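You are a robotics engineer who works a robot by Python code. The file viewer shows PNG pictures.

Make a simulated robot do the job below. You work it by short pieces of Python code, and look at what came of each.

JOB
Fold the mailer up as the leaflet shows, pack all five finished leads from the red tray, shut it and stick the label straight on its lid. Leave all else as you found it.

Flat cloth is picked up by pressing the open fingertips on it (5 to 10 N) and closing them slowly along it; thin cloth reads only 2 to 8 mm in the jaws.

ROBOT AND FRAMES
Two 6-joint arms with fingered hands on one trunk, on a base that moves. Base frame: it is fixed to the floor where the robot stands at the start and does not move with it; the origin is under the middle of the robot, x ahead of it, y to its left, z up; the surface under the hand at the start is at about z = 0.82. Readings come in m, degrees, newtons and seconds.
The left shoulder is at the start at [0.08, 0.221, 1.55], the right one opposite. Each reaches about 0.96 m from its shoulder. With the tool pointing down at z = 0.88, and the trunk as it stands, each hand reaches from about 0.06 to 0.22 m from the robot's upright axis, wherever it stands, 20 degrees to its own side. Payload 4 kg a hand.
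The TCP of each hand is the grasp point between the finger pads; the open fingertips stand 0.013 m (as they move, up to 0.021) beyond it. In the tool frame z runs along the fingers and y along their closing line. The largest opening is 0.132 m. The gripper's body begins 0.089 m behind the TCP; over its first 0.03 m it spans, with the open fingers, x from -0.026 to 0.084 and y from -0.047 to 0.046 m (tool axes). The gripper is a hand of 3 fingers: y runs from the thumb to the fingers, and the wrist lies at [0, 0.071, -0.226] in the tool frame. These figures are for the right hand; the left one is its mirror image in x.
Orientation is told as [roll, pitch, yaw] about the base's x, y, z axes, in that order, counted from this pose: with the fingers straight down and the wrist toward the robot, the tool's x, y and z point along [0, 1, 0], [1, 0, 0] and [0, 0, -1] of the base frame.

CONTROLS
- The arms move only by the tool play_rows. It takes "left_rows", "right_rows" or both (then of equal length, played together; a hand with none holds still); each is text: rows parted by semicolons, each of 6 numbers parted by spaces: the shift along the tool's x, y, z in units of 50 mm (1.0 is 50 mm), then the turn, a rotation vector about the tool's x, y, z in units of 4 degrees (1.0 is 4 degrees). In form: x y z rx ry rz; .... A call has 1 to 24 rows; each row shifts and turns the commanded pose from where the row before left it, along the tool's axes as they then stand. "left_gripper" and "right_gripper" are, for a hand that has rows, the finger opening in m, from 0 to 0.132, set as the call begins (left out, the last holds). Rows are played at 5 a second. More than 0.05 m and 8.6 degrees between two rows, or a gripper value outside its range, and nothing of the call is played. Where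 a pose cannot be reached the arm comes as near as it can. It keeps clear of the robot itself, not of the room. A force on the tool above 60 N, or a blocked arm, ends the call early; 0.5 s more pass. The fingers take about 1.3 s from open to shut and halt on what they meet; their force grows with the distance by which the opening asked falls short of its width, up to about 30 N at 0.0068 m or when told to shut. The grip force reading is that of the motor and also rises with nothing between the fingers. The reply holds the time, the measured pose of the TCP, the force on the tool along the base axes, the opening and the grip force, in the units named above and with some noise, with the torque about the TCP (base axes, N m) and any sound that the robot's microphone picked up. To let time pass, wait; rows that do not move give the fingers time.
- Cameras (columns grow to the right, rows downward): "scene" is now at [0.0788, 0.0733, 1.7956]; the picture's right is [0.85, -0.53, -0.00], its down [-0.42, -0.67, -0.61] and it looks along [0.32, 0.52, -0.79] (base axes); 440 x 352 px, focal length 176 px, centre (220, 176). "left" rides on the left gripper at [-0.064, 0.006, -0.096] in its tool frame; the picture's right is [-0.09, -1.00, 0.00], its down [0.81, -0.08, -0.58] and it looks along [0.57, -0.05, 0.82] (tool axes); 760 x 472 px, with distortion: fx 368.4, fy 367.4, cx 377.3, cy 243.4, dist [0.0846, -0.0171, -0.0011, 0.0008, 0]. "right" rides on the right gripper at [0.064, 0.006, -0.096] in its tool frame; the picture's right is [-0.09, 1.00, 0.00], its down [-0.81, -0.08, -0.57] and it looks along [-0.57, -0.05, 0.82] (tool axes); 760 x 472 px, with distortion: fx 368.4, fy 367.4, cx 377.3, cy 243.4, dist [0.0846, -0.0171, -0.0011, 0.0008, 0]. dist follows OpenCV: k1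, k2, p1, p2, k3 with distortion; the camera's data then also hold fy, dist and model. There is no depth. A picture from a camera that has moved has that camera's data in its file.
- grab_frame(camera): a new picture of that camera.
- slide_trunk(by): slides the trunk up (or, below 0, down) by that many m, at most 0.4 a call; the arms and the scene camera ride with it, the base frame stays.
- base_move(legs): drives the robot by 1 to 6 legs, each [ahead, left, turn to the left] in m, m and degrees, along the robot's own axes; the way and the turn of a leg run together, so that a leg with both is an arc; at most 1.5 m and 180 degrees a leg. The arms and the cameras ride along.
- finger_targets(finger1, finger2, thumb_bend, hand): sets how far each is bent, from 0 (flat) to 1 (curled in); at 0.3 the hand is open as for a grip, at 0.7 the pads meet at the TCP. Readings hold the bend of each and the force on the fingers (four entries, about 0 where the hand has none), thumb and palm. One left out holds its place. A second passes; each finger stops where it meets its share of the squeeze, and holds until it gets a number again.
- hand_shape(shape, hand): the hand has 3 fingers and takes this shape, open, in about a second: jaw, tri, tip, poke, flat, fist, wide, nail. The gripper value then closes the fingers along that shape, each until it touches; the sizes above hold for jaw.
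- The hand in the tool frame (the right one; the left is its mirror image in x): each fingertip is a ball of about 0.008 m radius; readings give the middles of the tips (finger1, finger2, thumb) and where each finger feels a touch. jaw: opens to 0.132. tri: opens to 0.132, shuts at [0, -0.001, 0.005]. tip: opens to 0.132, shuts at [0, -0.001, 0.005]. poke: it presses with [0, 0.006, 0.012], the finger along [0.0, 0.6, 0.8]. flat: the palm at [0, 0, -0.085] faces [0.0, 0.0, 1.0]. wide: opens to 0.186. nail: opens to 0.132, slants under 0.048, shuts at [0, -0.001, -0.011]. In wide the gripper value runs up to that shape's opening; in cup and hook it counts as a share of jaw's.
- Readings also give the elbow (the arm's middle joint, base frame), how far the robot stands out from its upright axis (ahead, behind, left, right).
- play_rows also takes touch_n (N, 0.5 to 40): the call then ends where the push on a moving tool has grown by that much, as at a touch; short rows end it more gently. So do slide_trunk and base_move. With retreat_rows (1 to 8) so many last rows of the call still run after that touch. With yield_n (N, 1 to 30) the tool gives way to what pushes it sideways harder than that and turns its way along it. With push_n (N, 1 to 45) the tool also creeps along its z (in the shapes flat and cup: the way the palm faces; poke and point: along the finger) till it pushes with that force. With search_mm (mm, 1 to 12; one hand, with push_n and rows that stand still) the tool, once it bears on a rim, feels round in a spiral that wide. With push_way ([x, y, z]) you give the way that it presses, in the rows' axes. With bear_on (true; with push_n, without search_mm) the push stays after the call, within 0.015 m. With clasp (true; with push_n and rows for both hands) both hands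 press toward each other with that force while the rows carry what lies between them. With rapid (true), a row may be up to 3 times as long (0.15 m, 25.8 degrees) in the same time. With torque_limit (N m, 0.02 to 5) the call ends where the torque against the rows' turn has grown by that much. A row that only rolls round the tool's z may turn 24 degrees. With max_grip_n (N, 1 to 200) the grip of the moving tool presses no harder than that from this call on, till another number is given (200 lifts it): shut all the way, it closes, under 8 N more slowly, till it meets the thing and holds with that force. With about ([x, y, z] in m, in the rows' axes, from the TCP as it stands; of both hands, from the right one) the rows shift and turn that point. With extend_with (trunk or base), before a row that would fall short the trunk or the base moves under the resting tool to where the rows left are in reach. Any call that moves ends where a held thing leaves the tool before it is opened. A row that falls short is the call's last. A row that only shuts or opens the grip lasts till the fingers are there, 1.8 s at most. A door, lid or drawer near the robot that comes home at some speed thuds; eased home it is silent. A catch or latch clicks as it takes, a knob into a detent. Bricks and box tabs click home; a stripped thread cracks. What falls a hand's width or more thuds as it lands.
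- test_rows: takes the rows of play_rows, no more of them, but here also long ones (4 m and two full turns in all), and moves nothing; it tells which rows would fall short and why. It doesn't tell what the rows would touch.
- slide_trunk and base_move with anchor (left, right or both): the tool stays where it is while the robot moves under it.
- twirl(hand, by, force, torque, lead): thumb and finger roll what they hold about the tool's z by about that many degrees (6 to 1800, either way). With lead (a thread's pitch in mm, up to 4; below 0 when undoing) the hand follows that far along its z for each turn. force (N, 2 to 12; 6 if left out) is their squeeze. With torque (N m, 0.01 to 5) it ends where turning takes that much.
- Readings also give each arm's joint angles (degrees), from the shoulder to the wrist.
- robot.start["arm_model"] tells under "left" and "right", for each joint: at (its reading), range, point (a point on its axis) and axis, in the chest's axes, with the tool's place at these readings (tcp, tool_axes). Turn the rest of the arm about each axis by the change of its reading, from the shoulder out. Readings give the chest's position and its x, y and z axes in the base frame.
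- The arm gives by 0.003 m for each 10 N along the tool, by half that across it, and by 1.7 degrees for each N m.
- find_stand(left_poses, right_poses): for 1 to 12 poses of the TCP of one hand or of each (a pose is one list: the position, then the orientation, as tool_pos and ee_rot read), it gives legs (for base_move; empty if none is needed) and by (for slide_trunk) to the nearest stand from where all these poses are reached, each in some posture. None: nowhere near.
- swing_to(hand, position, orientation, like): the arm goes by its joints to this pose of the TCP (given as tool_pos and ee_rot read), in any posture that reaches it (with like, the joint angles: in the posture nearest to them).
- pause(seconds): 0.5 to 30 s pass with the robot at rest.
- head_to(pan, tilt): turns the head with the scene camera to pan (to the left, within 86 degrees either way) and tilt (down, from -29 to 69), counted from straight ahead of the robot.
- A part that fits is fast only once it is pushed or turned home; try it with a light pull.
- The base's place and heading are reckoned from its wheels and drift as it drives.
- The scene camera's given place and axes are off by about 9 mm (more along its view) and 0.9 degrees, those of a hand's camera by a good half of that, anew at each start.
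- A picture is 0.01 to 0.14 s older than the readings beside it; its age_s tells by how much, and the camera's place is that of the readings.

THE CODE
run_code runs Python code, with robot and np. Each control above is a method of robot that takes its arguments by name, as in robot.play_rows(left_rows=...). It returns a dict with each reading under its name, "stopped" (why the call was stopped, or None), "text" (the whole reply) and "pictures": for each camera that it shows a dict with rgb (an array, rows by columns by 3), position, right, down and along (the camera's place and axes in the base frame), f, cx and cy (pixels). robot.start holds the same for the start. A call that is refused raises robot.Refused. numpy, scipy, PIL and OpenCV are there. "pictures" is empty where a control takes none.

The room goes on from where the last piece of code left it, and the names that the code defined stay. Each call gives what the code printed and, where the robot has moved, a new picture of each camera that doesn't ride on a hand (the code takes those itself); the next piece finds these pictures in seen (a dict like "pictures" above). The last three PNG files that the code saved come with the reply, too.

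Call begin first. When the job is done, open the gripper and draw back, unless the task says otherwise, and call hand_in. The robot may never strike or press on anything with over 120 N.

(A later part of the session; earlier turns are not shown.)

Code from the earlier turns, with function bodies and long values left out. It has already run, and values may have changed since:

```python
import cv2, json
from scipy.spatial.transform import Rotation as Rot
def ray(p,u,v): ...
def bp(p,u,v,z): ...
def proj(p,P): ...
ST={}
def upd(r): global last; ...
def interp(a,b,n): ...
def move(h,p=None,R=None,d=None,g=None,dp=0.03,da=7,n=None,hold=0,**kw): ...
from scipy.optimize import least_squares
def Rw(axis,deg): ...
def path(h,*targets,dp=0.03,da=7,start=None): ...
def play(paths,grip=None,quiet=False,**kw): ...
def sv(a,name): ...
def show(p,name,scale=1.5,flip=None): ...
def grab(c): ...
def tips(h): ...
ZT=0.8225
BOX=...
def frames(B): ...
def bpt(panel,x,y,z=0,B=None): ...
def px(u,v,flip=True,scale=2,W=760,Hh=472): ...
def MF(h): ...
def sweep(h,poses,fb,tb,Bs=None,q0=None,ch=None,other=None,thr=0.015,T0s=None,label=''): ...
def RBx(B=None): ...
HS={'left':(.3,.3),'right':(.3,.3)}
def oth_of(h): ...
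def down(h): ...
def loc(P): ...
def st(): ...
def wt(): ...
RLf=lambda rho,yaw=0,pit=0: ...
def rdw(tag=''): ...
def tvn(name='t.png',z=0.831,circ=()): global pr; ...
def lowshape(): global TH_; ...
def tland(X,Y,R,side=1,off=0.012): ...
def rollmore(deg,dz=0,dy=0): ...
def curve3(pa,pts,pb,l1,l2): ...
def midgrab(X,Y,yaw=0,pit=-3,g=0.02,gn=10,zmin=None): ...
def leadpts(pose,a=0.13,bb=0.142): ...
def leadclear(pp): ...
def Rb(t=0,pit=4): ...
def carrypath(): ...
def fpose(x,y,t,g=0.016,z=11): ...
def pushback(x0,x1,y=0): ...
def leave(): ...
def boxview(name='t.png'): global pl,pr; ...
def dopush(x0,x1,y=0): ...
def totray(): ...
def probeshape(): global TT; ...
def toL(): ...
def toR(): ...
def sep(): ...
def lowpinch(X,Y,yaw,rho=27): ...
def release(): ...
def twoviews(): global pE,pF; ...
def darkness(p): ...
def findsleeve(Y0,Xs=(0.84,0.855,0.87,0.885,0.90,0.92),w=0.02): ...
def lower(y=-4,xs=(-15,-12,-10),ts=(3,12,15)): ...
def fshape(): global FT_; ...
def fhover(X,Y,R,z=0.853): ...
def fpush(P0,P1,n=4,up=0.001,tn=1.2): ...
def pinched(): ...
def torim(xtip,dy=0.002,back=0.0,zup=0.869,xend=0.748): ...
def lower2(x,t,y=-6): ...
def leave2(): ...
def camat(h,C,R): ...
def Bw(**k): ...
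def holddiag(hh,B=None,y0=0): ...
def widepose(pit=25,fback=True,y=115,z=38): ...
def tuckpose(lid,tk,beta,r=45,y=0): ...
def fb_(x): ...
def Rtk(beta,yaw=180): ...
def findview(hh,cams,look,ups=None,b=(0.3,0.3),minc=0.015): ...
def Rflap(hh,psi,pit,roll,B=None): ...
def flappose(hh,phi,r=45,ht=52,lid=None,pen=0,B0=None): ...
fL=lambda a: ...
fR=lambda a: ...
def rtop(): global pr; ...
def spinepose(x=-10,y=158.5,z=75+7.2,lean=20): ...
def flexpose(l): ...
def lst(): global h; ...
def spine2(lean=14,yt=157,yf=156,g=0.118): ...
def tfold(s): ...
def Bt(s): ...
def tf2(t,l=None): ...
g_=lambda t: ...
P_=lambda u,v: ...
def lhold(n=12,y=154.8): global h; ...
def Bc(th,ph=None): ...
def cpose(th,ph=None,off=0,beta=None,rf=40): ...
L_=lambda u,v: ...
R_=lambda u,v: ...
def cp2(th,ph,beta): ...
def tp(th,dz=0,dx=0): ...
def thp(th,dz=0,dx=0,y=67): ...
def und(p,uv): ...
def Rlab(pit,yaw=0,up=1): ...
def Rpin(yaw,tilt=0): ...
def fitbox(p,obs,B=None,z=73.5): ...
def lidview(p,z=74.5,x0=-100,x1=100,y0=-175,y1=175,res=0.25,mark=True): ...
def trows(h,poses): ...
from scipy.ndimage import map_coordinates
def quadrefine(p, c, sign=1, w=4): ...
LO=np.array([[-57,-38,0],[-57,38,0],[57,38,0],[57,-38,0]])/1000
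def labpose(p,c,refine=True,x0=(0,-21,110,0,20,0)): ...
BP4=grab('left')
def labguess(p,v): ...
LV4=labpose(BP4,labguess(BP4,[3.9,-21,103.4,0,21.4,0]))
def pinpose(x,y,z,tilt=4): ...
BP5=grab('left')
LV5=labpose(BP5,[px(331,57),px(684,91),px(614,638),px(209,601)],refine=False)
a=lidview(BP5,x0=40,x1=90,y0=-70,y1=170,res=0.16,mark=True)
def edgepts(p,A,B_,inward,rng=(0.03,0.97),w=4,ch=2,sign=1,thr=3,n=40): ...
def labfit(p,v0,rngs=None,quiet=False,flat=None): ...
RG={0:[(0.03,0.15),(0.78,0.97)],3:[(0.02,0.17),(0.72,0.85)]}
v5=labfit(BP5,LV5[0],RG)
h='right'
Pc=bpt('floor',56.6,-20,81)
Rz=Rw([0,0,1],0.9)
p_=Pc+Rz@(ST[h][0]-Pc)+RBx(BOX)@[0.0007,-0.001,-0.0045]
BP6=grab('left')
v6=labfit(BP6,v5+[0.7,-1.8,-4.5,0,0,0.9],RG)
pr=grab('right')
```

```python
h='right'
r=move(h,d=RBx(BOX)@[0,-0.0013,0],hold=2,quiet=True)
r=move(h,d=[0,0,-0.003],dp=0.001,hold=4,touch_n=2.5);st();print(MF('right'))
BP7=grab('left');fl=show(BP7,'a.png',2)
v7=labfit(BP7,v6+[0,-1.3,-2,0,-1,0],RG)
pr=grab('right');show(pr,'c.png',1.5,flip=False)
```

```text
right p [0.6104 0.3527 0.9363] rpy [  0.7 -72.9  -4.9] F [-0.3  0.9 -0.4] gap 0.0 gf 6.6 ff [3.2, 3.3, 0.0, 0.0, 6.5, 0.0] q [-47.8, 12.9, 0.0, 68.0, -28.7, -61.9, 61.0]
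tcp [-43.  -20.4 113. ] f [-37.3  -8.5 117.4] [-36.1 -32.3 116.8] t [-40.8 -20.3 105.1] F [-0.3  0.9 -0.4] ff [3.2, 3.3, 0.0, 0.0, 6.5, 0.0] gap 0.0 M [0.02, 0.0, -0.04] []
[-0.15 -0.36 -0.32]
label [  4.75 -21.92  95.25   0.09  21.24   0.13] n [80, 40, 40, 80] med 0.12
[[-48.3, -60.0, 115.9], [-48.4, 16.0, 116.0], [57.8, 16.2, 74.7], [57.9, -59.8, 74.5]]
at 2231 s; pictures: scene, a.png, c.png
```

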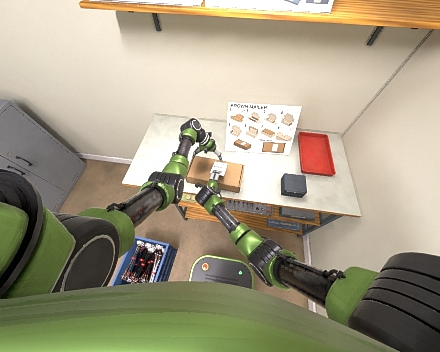

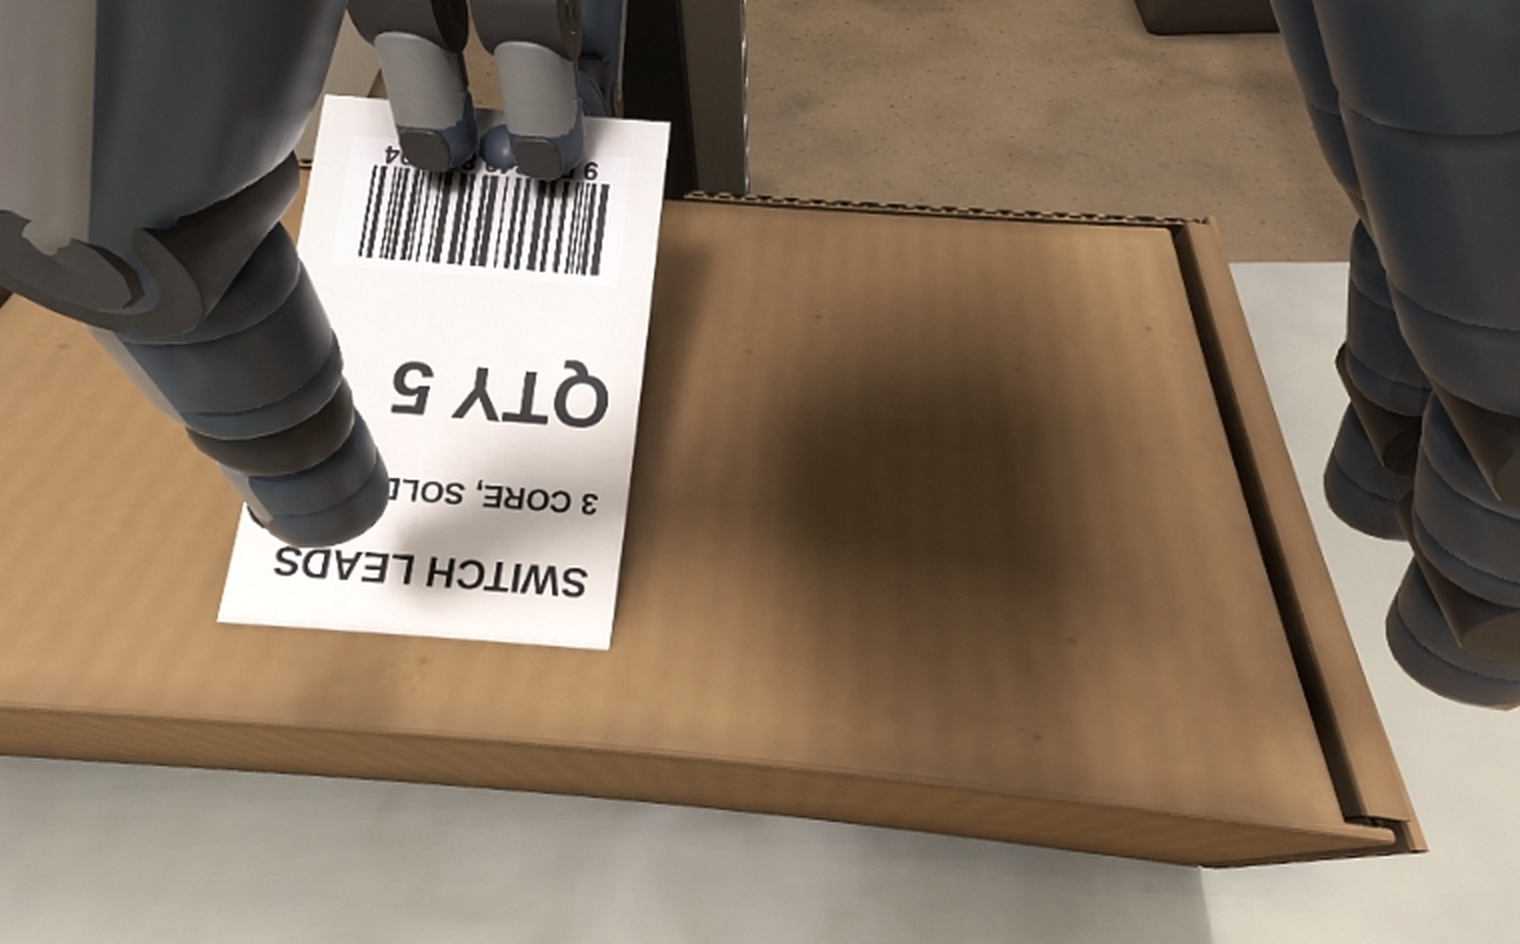

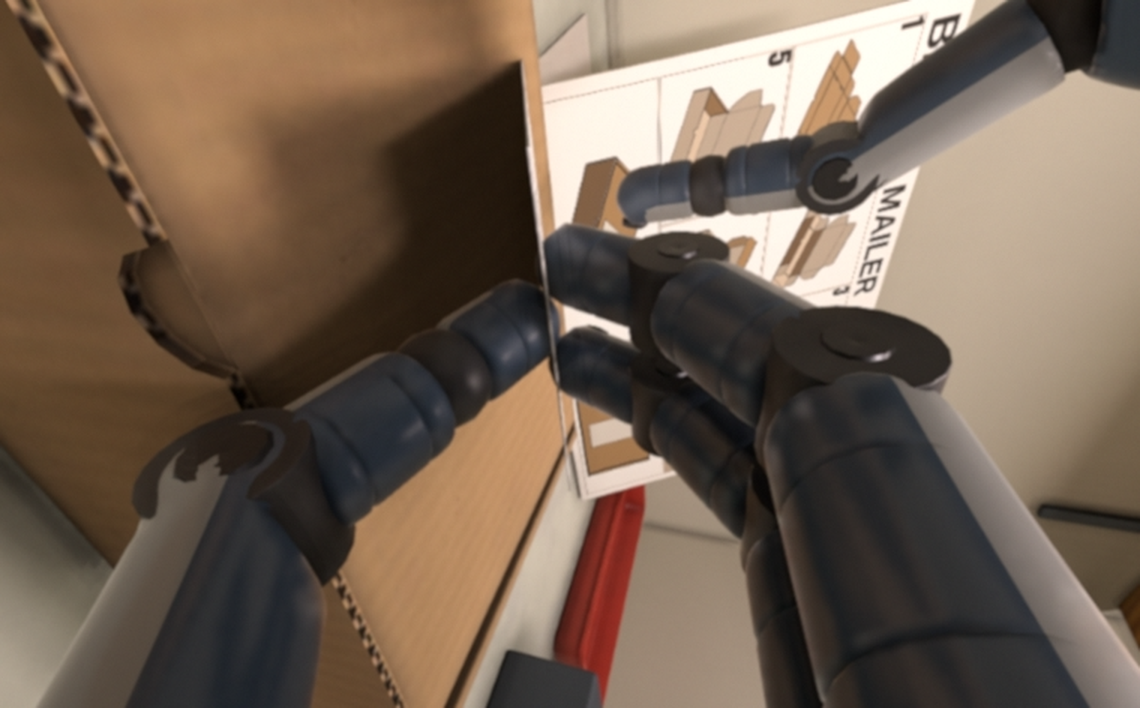

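```python
h='left'
r=move(h,*pinpose(52,-22,94),dp=0.005,hold=2,touch_n=2,quiet=True);st()
t_=loc(wt()[2])
r=move(h,d=RBx(BOX)@[(52-t_[0])/1000,(-22-t_[1])/1000,-0.012],dp=0.001,touch_n=1.5,quiet=True);st();print(last['left_touch'])
h='right';st()
BP8=grab('left');fl=show(BP8,'a.png',2)
pr=grab('right');show(pr,'c.png',1.5,flip=False)
```

```text
tcp [ 53.   47.9 100. ] f [ 64.9 137.2 103. ] [ 41.1 137.1 101.9] t [ 52.8 -21.5  95.6] F [-0.2 -0.3  0.2] ff [0.0, 0.0, 0.0, 0.0, 0.0, 0.0] gap 0.1446 M [0.03, 0.01, 0.01] []
!! stopped in row 13 (left hand): the force on the tool changed by as much as was asked; the commanded pose now lies on the row's line, as far along as the tool got
tcp [53.  47.6 88.9] f [ 64.9 136.9  91.6] [ 41.1 136.8  90.5] t [ 52.9 -21.7  84.4] F [0.2 0.3 1. ] ff [0.1, 0.1, 0.0, 0.0, 1.4, 0.1] gap 0.1446 M [-0.09, -0.02, -0.01] []
[None, None, [0.0046, -0.0746, 0.0131]]
tcp [-43.  -20.4 113.1] f [-37.3  -8.5 117.5] [-36.2 -32.3 116.9] t [-40.8 -20.3 105.2] F [ 0.4  0.3 -0.6] ff [3.5, 3.3, 0.1, 0.0, 6.8, 0.0] gap 0.0 M [-0.01, -0.01, 0.0] []
at 2235 s; pictures: scene, a.png, c.png
```

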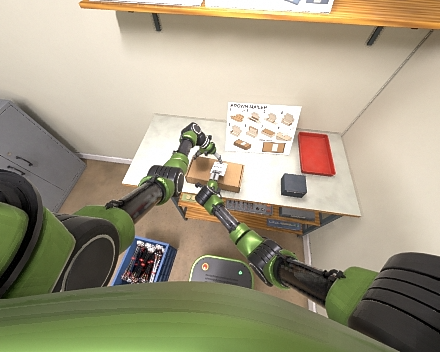

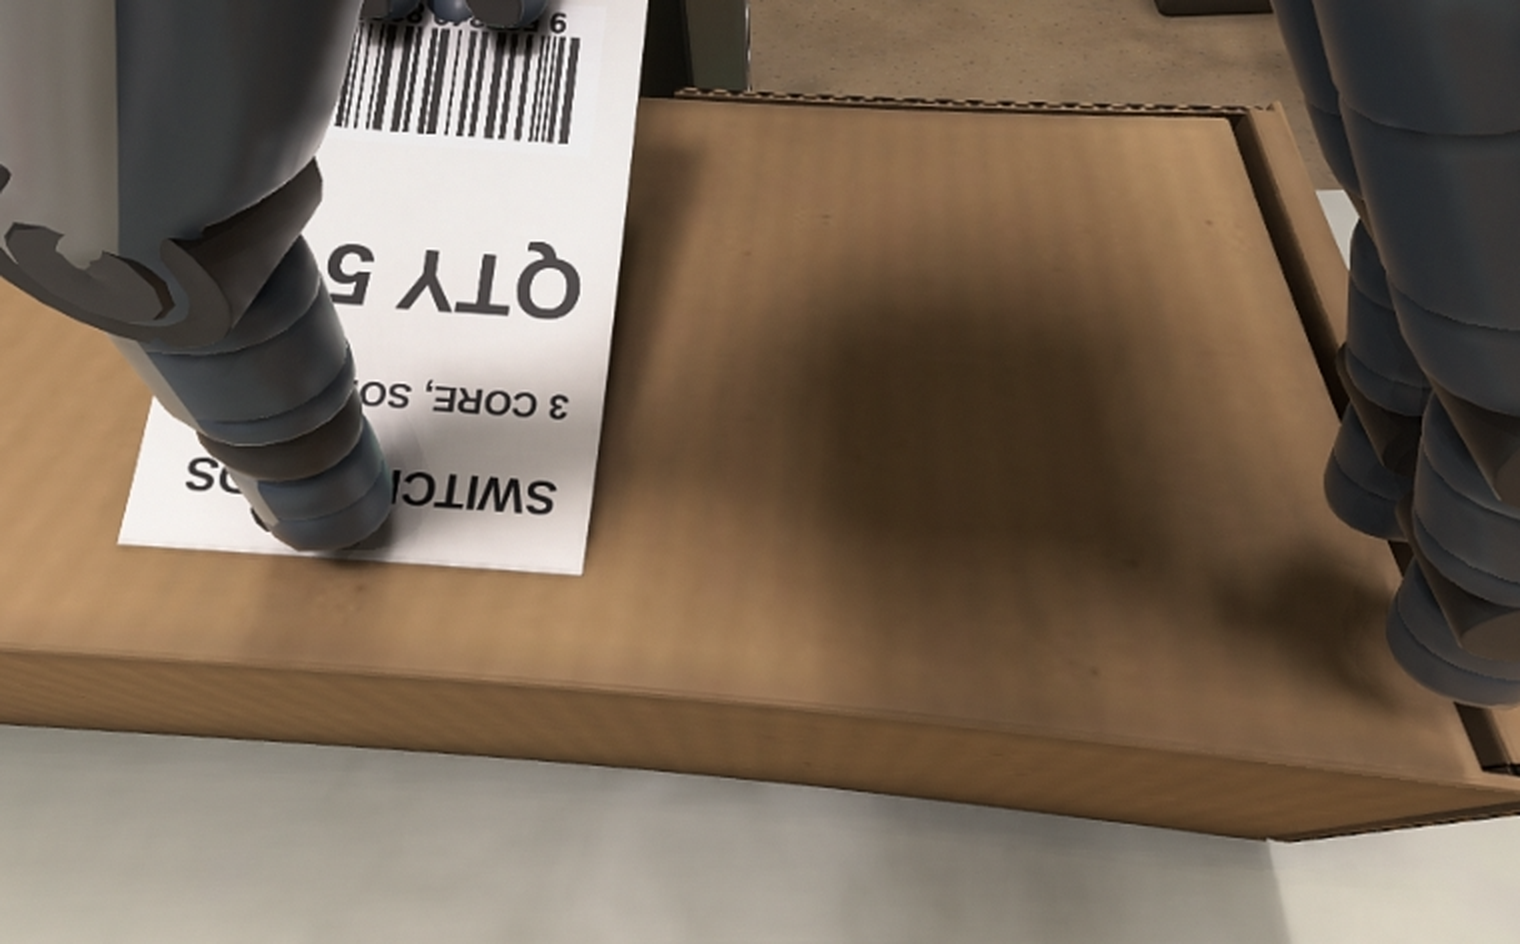

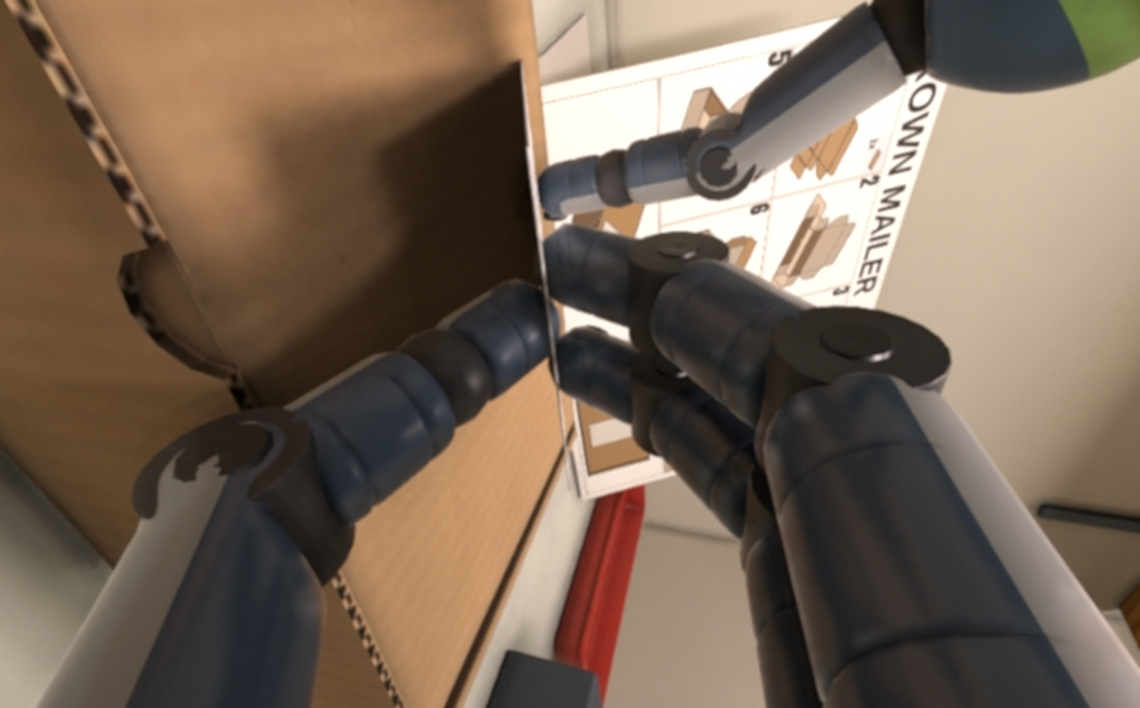

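```python
h='left'
r=move(h,hold=6,push_n=4,bear_on=True,push_way=down(h),quiet=True);lst()
h='right'
r=move(h,g=0.012,hold=5,quiet=True);st();lst();print(last['right_touch'])
BP9=grab('left');fl=show(BP9,'a.png',2)
pr=grab('right');show(pr,'c.png',1.5,flip=False)
```

```text
tcp [53.  47.2 87.2] f [ 64.9 136.5  90.1] [ 41.1 136.3  89. ] t [ 53.1 -25.8  85.6] F [ 0.1 -0.   2.3] ff [0.1, 0.0, 0.1, 0.1, 1.5, 0.1] gap 0.1474 M [-0.12, -0.02, -0.04] []
[None, None, array([ 48.7, -30.4,  78.7])] [0.15, 0.16, 0.34]
tcp [-42.5 -21.4 114.2] f [-33.2  -9.3 126.6] [-32.4 -34.2 125.5] t [-43.  -21.4  99.2] F [ 0.   0.  -0.2] ff [0.0, 0.0, 0.1, 0.1, 0.1, 0.0] gap 0.0114 M [0.0, 0.01, 0.02] []
tcp [51.7 47.4 85. ] f [ 63.5 136.7  87.6] [ 39.7 136.5  86.5] t [ 51.9 -25.6  83.7] F [ 0.5  0.6 -0.5] ff [0.0, 0.0, 0.0, 0.1, 0.3, 0.0] gap 0.1472 M [-0.05, 0.03, 0.0] []
[None, None, array([ 48.8, -25.4,  75.6])] [0.15, 0.16, 0.34]
Traceback (most recent call last):
  File "code375", line 4, in <module>
    r=move(h,g=0.012,hold=5,quiet=True);st();lst();print(last['right_touch'])
                                                         ~~~~^^^^^^^^^^^^^^^
KeyError: 'right_touch'
at 2241 s; pictures: scene
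```

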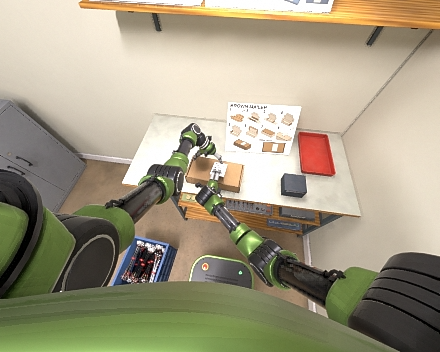

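```python
print(last['text'][:1500])
BP9=grab('left');fl=show(BP9,'a.png',2)
pr=grab('right');show(pr,'c.png',1.5,flip=False)
```

```text
t: 2240.7
left_tool_pos: [0.57, 0.5914, 0.9083]
left_ee_rot: [-3.9, 0.6, 101.3]
left_ft_force: [0.3, 0.7, -0.5]
left_mean force: [0.74, -0.61, 3.5]
left_still pressing with: 4
left_moment: [-0.05, 0.03, 0.0]
left_finger_gap: 0.1472
left_gripper_force: 0.4
left_shape: fingers
left_bend: [0.15, 0.16, 0.34]
left_finger forces: [0.0, 0.0, 0.0, 0.1, 0.3, 0.0]
left_fingertips: [[-0.012, 0.0893, -0.0027], [0.0118, 0.0891, -0.0032], [0.0, -0.073, 0.0021]]
left_touch: [-, -, [0.0036, -0.0727, 0.0099]]
left_joint angles: [1.6, 38.7, 0.0, 37.6, 41.5, -80.3, 74.2]
left_elbow: [0.2293, 0.5645, 1.251]
right_tool_pos: [0.491, 0.5055, 0.9375]
right_ee_rot: [0.7, -72.8, 11.0]
right_ft_force: [0.0, 0.0, -0.2]
right_mean force: [-0.1, 0.02, -0.31]
right_moment: [0.0, 0.01, 0.02]
right_finger_gap: 0.0114
right_gripper_force: 0.0
right_shape: jaw
right_bend: [0.66, 0.66, 0.66]
right_finger forces: [0.0, 0.0, 0.1, 0.1, 0.1, 0.0]
right_fingertips: [[0.0121, 0.0146, 0.0054], [-0.0128, 0.0138, 0.0063], [0.0, -0.0145, 0.004]]
right_joint angles: [-47.7, 12.7, 0.0, 68.4, -28.6, -62.0, 60.8]
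right_elbow: [0.1502, 0.168, 1.1617]
right joints allow a turn about the tool's z of: [70.0, -90.0]
trunk travel left (down, up): [-0.773, 0.067]
robot x, y, heading: [-0.0433, 0.2512, 15.5]
stands out: [0.762, 0.29, 0.298, 0.321]
chest position: [-0.039, 0.2555, 1.5205]
chest axes: [[0.9646, 0.2638, -0.0028], [-0.2638, 0.9646, -0.0006], [0.0026, 0.0013, 1.0]]
head pan, tilt: [7.9, 60.0]
at 2241 s; pictures: a.png, c.png
```

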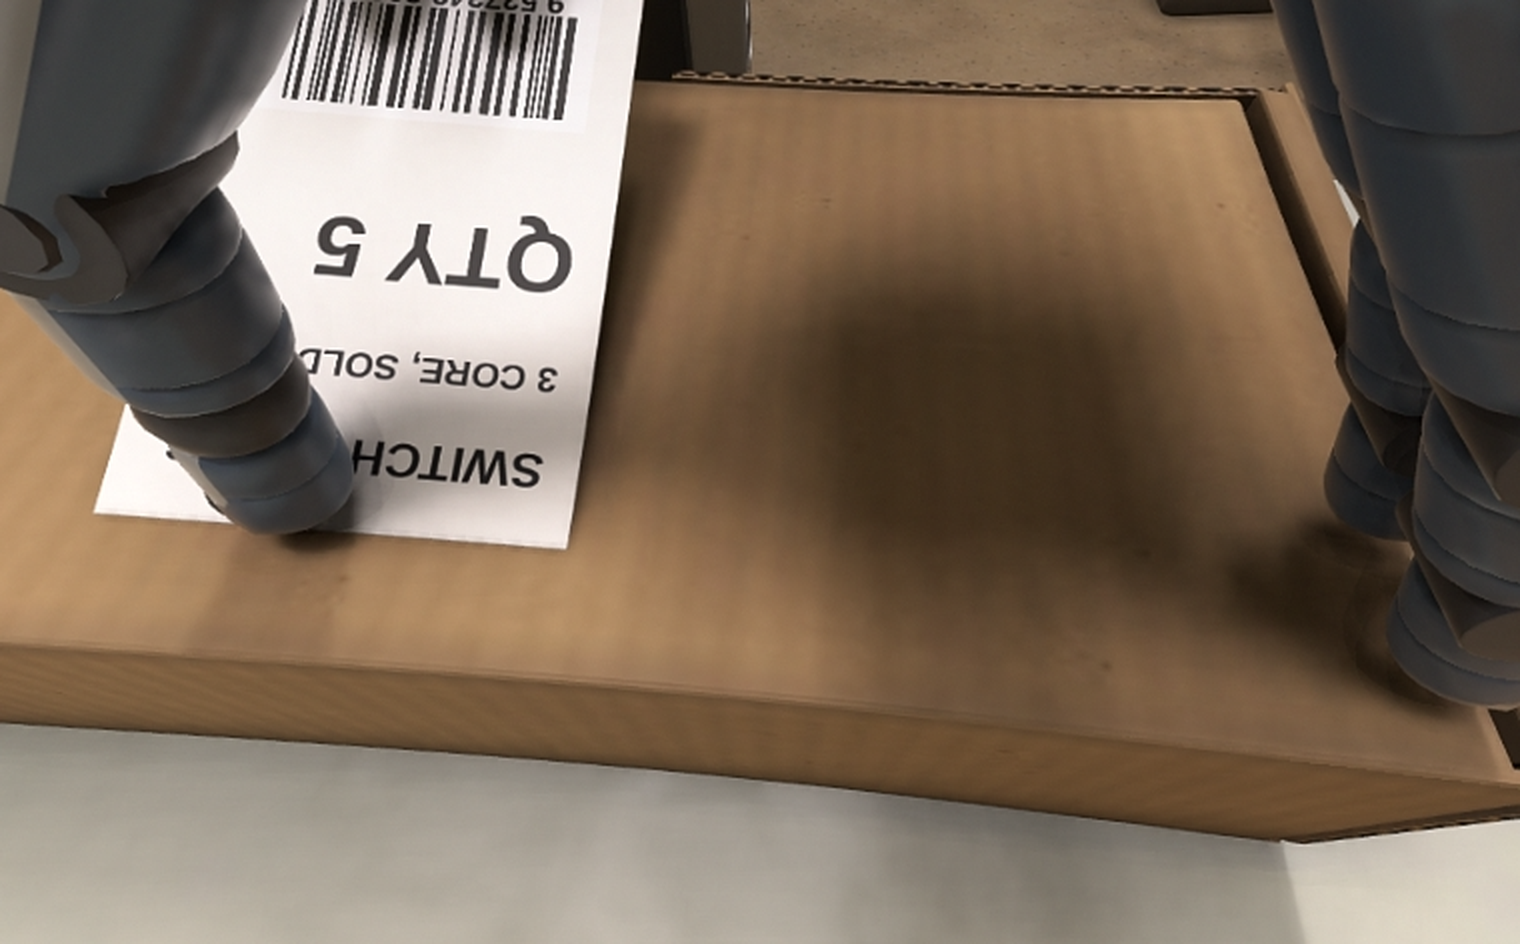

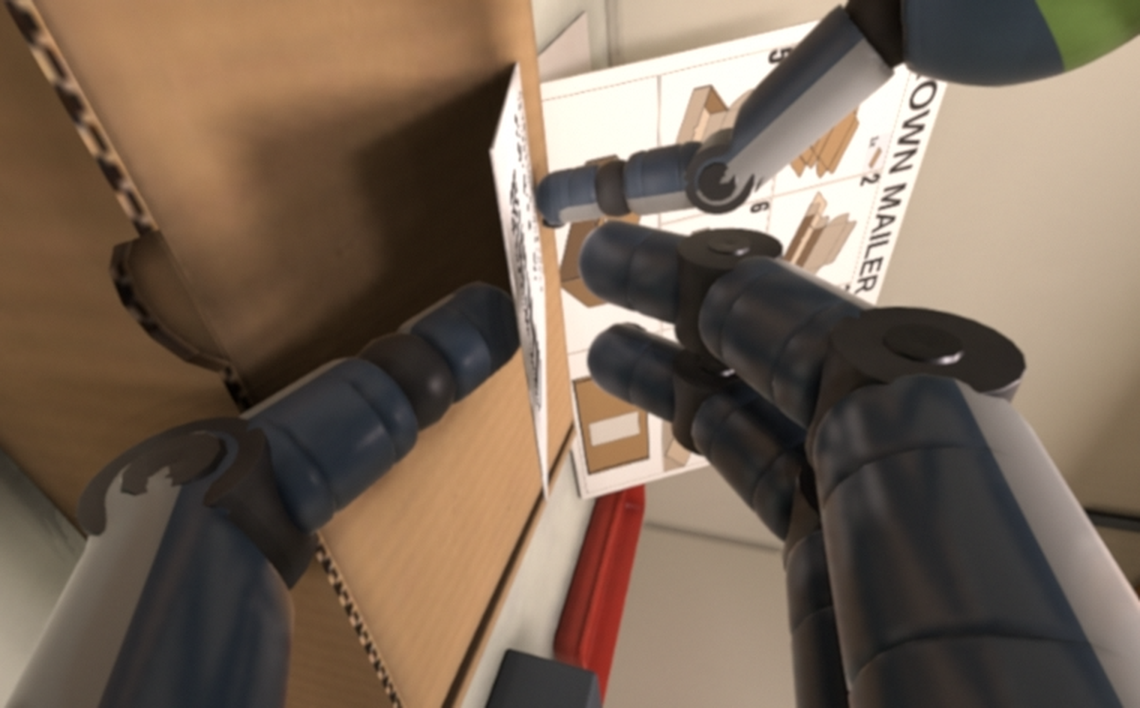

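```python
for p_,cs in ((BP7,[(610,649),(217,621)]),(BP8,[(582,575),(118,544)]),(BP9,[(567,549),(94,513)])):
    print([loc(bp(p_,*px(u,v),ZT+0.0754)).round(1)[:2].tolist() for u,v in cs])
for p_,cs in ((BP7,[(423,661),(1038,737)]),(BP8,[(359,589),(1094,671)]),(BP9,[(343,579),(1106,665)])):
    print('spots',[loc(bp(p_,*px(u,v),ZT+0.0754)).round(1)[:2].tolist() for u,v in cs])
sv(lidview(BP9,x0=-80,x1=90,y0=-90,y1=170,res=0.2),'a.png')
```

```text
[[57.6, 16.4], [57.8, -59.6]]
[[58.2, 15.0], [58.4, -60.2]]
[[56.2, 13.5], [55.8, -62.5]]
spots [[62.7, -18.5], [66.0, 97.9]]
spots [[63.2, -19.7], [66.3, 95.6]]
spots [[63.9, -19.7], [67.1, 96.9]]
at 2241 s; pictures: a.png
```

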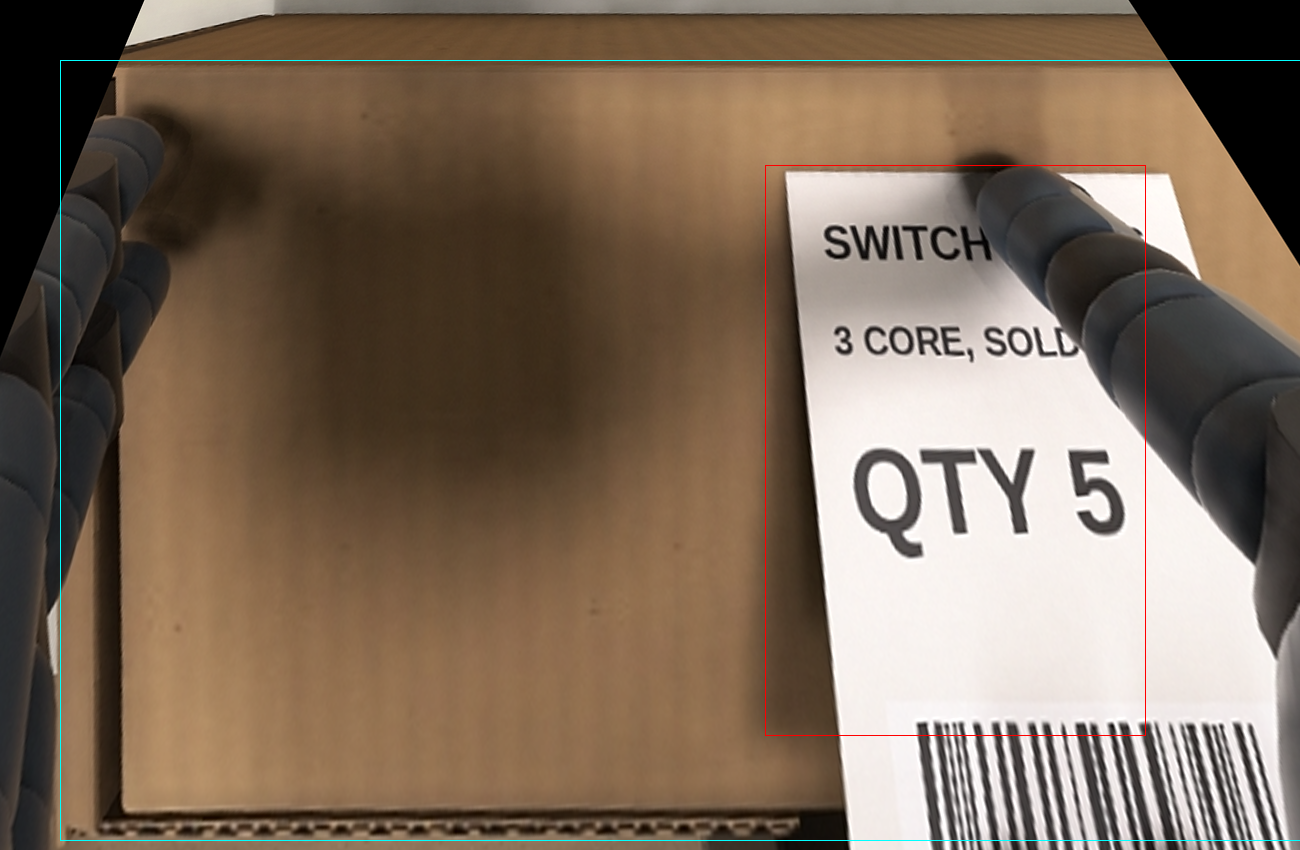

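```python
h='left'
r=move(h,d=RBx(BOX)@[0,0.002,0.008],dp=0.003,hold=2,quiet=True);st()
pa=grab('left')
h='right'
r=move(h,d=RBx(BOX)@[0.004,0,0],dp=0.001,hold=3,quiet=True);st()
BP10=grab('left');fl=show(BP10,'a.png',2)
RG2={0:[(0.85,0.97)],2:[(0.03,0.35),(0.75,0.97)],3:[(0.02,0.2)],1:[(0.25,0.97)]}
sv(np.vstack([lidview(pa,x0=20,x1=90,y0=-90,y1=170,res=0.2),lidview(BP10,x0=20,x1=90,y0=-90,y1=170,res=0.2)]),'b.png')
pr=grab('right');show(pr,'c.png',1.5,flip=False)
```

```text
tcp [52.7 48.7 91.3] f [ 64.6 138.   94.3] [ 40.8 137.8  93.2] t [ 53.1 -19.8  88.3] F [-0.1  0.7  0.3] ff [0.0, 0.0, 0.1, 0.0, 0.1, 0.0] gap 0.144 M [0.04, 0.03, -0.02] []
tcp [-38.5 -21.2 114.3] f [-29.2  -9.1 126.7] [-28.3 -34.  125.6] t [-39.  -21.2  99.3] F [-0.1  0.1  0.3] ff [0.0, 0.1, 0.0, 0.0, 0.0, 0.0] gap 0.011 M [0.01, -0.01, 0.0] []
at 2244 s; pictures: scene, a.png, b.png, c.png
```

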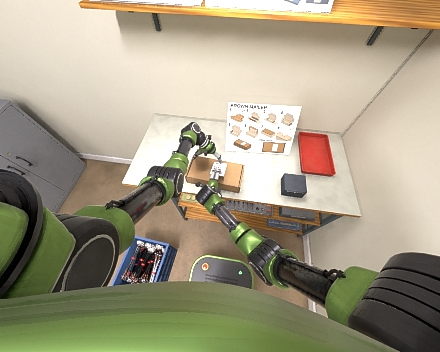

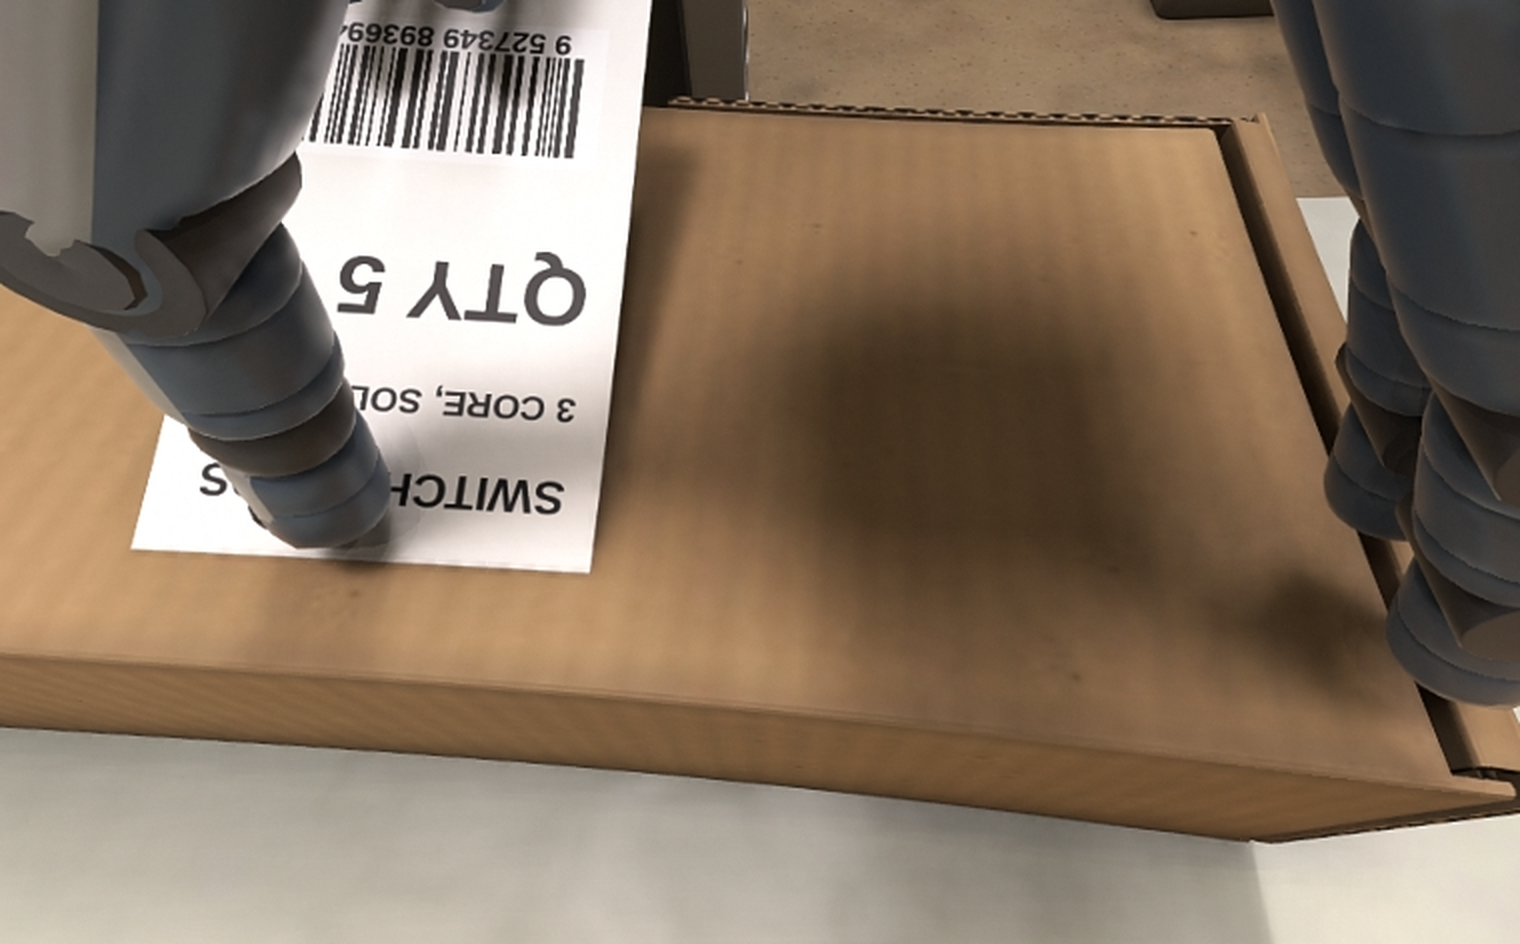

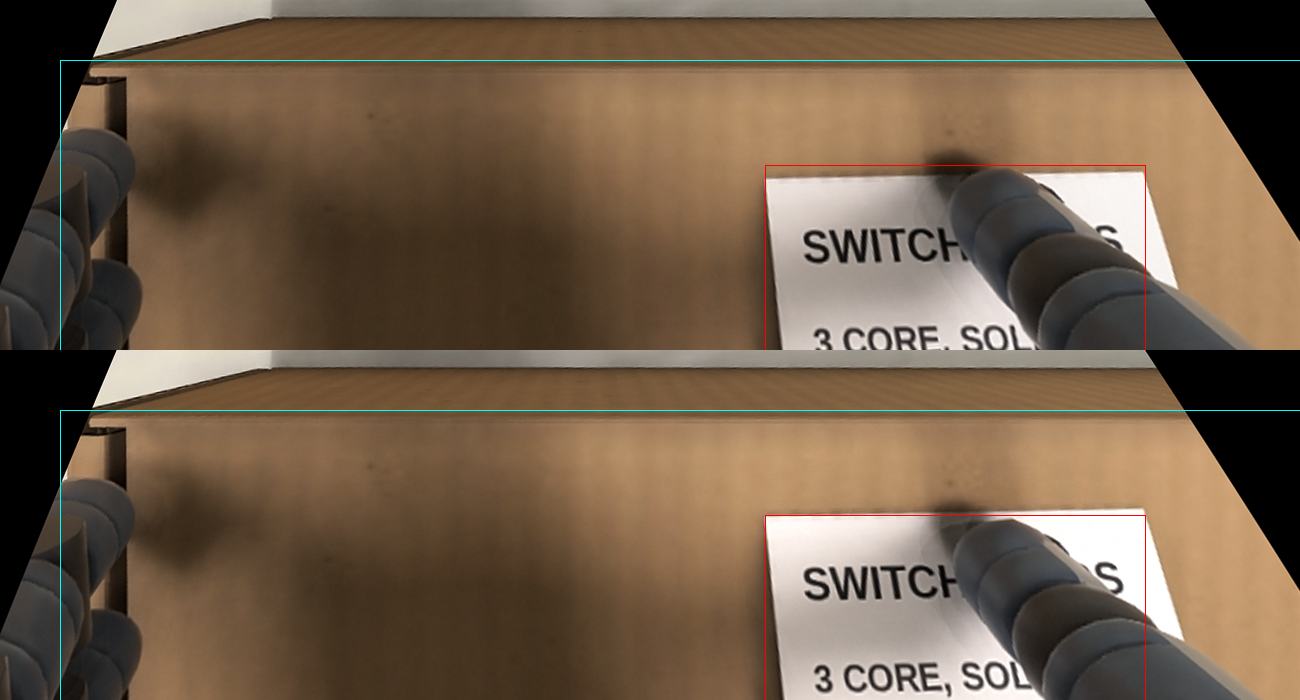

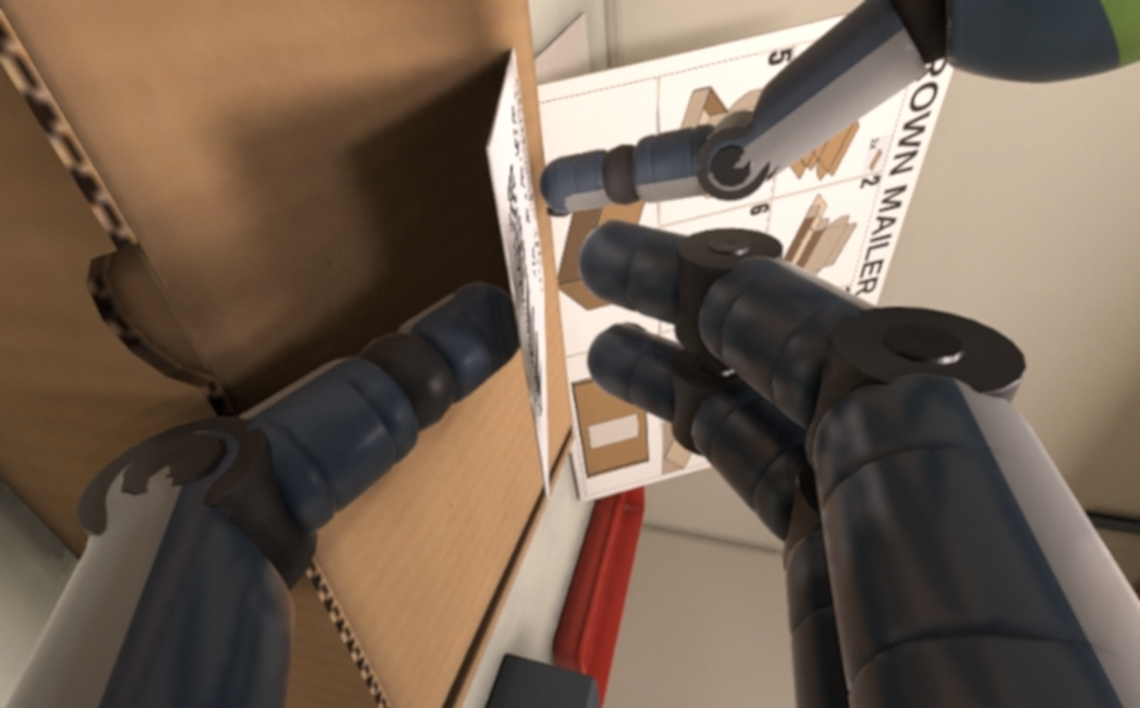

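```python
h='right';HS['right']=(0.66,0.66)
TR=np.array(tips(h)[2]);Tw=wt()[2];Rc=ST[h][1].copy();Rb_=RBx(BOX)
def rpose(dpit,dx,dy,dz):
    R=Rb_@Rw([0,1,0],dpit)@Rb_.T@Rc;return Tw+Rb_@np.array([dx,dy,dz])/1000-R@TR,R
sweep(h,[rpose(0,0,0,0)],0.66,0.66,BOX,other=oth_of(h),thr=0.02)
for dpit,dz in [(8,-6),(12,-9),(16,-11)]:
    sweep(h,path(h,rpose(dpit,-4,1.7,dz),rpose(dpit,-35,1.7,dz),dp=0.005),0.66,0.66,BOX,other=oth_of(h),thr=0.02,label=str((dpit,dz)))
```

```text
right q [-47, 14, 67, -28, -61, 60] -> [-47, 14, 67, -28, -61, 60] margin 54 minq2 14 bad [] | t_mid/front 6@0, t_mid/lid 6@0, t_mid/tuck 6@0, t_prox/front 8@0, t_tip/lid 11@0, t_prox/lid 12@0, t_prox/tuck 12@0, t_tip/tuck 15@0, t_tip/front 17@0
(8, -6) right q [-46, 14, 68, -24, -64, 57] -> [-48, 12, 73, -20, -70, 57] margin 45 minq2 12 bad [] | t_mid/front 5@0, t_mid/lid 6@1, t_mid/tuck 6@1, t_tip/front 8@4, t_tip/lid 8@3, t_tip/tuck 8@3, t_prox/front 11@0, t_prox/tuck 14@0, t_prox/lid 14@0
(12, -9) right q [-46, 15, 68, -22, -66, 55] -> [-47, 13, 73, -17, -73, 54] margin 42 minq2 13 bad [] | t_mid/front 5@2, t_mid/lid 5@1, t_mid/tuck 5@1, t_tip/front 6@4, t_tip/lid 7@3, t_tip/tuck 7@3, t_prox/front 11@0, t_prox/tuck 15@0, t_prox/lid 15@0
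(16, -11) right q [-46, 15, 68, -23, -65, 56] -> [-46, 14, 73, -13, -76, 52] margin 39 minq2 14 bad [] | t_mid/front 5@5, t_mid/lid 6@4, t_mid/tuck 6@4, t_tip/front 6@5, t_tip/lid 6@4, t_tip/tuck 6@4, t_prox/front 11@0, t_prox/tuck 14@0, t_prox/lid 14@0
at 2244 s; pictures: none, as the robot has not moved
```

```python
h='right'
PR1=rpose(12,-4,1.7,-8)
r=play({h:interp(ST[h],PR1,10)+[PR1]*3},touch_n=2.5,quiet=True);st()
BP11=grab('left');fl=show(BP11,'a.png',2)
sv(lidview(BP11,x0=-80,x1=90,y0=-90,y1=170,res=0.2),'b.png')
pr=grab('right');show(pr,'c.png',1.5,flip=False)
RG2={0:[(0.85,0.97)],2:[(0.03,0.3),(0.75,0.97)],3:[(0.02,0.2)],1:[(0.05,0.97)]}
v11=labfit(BP11,[2,-21,88,0,13.5,0],RG2)
```

```text
tcp [-40.  -18.  103.8] f [-28.3  -5.9 114. ] [-27.7 -30.8 112.7] t [-43.6 -18.   89.2] F [ 0.3 -0.1  0.3] ff [0.1, 0.0, 0.0, 0.0, 0.1, 0.0] gap 0.0111 M [-0.02, -0.02, -0.01] []
label [  3.81 -20.6   87.49   0.14  14.12  -0.12] n [40, 40, 80, 40] med 0.1
[[-51.6, -58.5, 101.3], [-51.4, 17.5, 101.5], [59.2, 17.3, 73.7], [59.0, -58.7, 73.5]]
at 2246 s; pictures: scene, a.png, b.png, c.png
```

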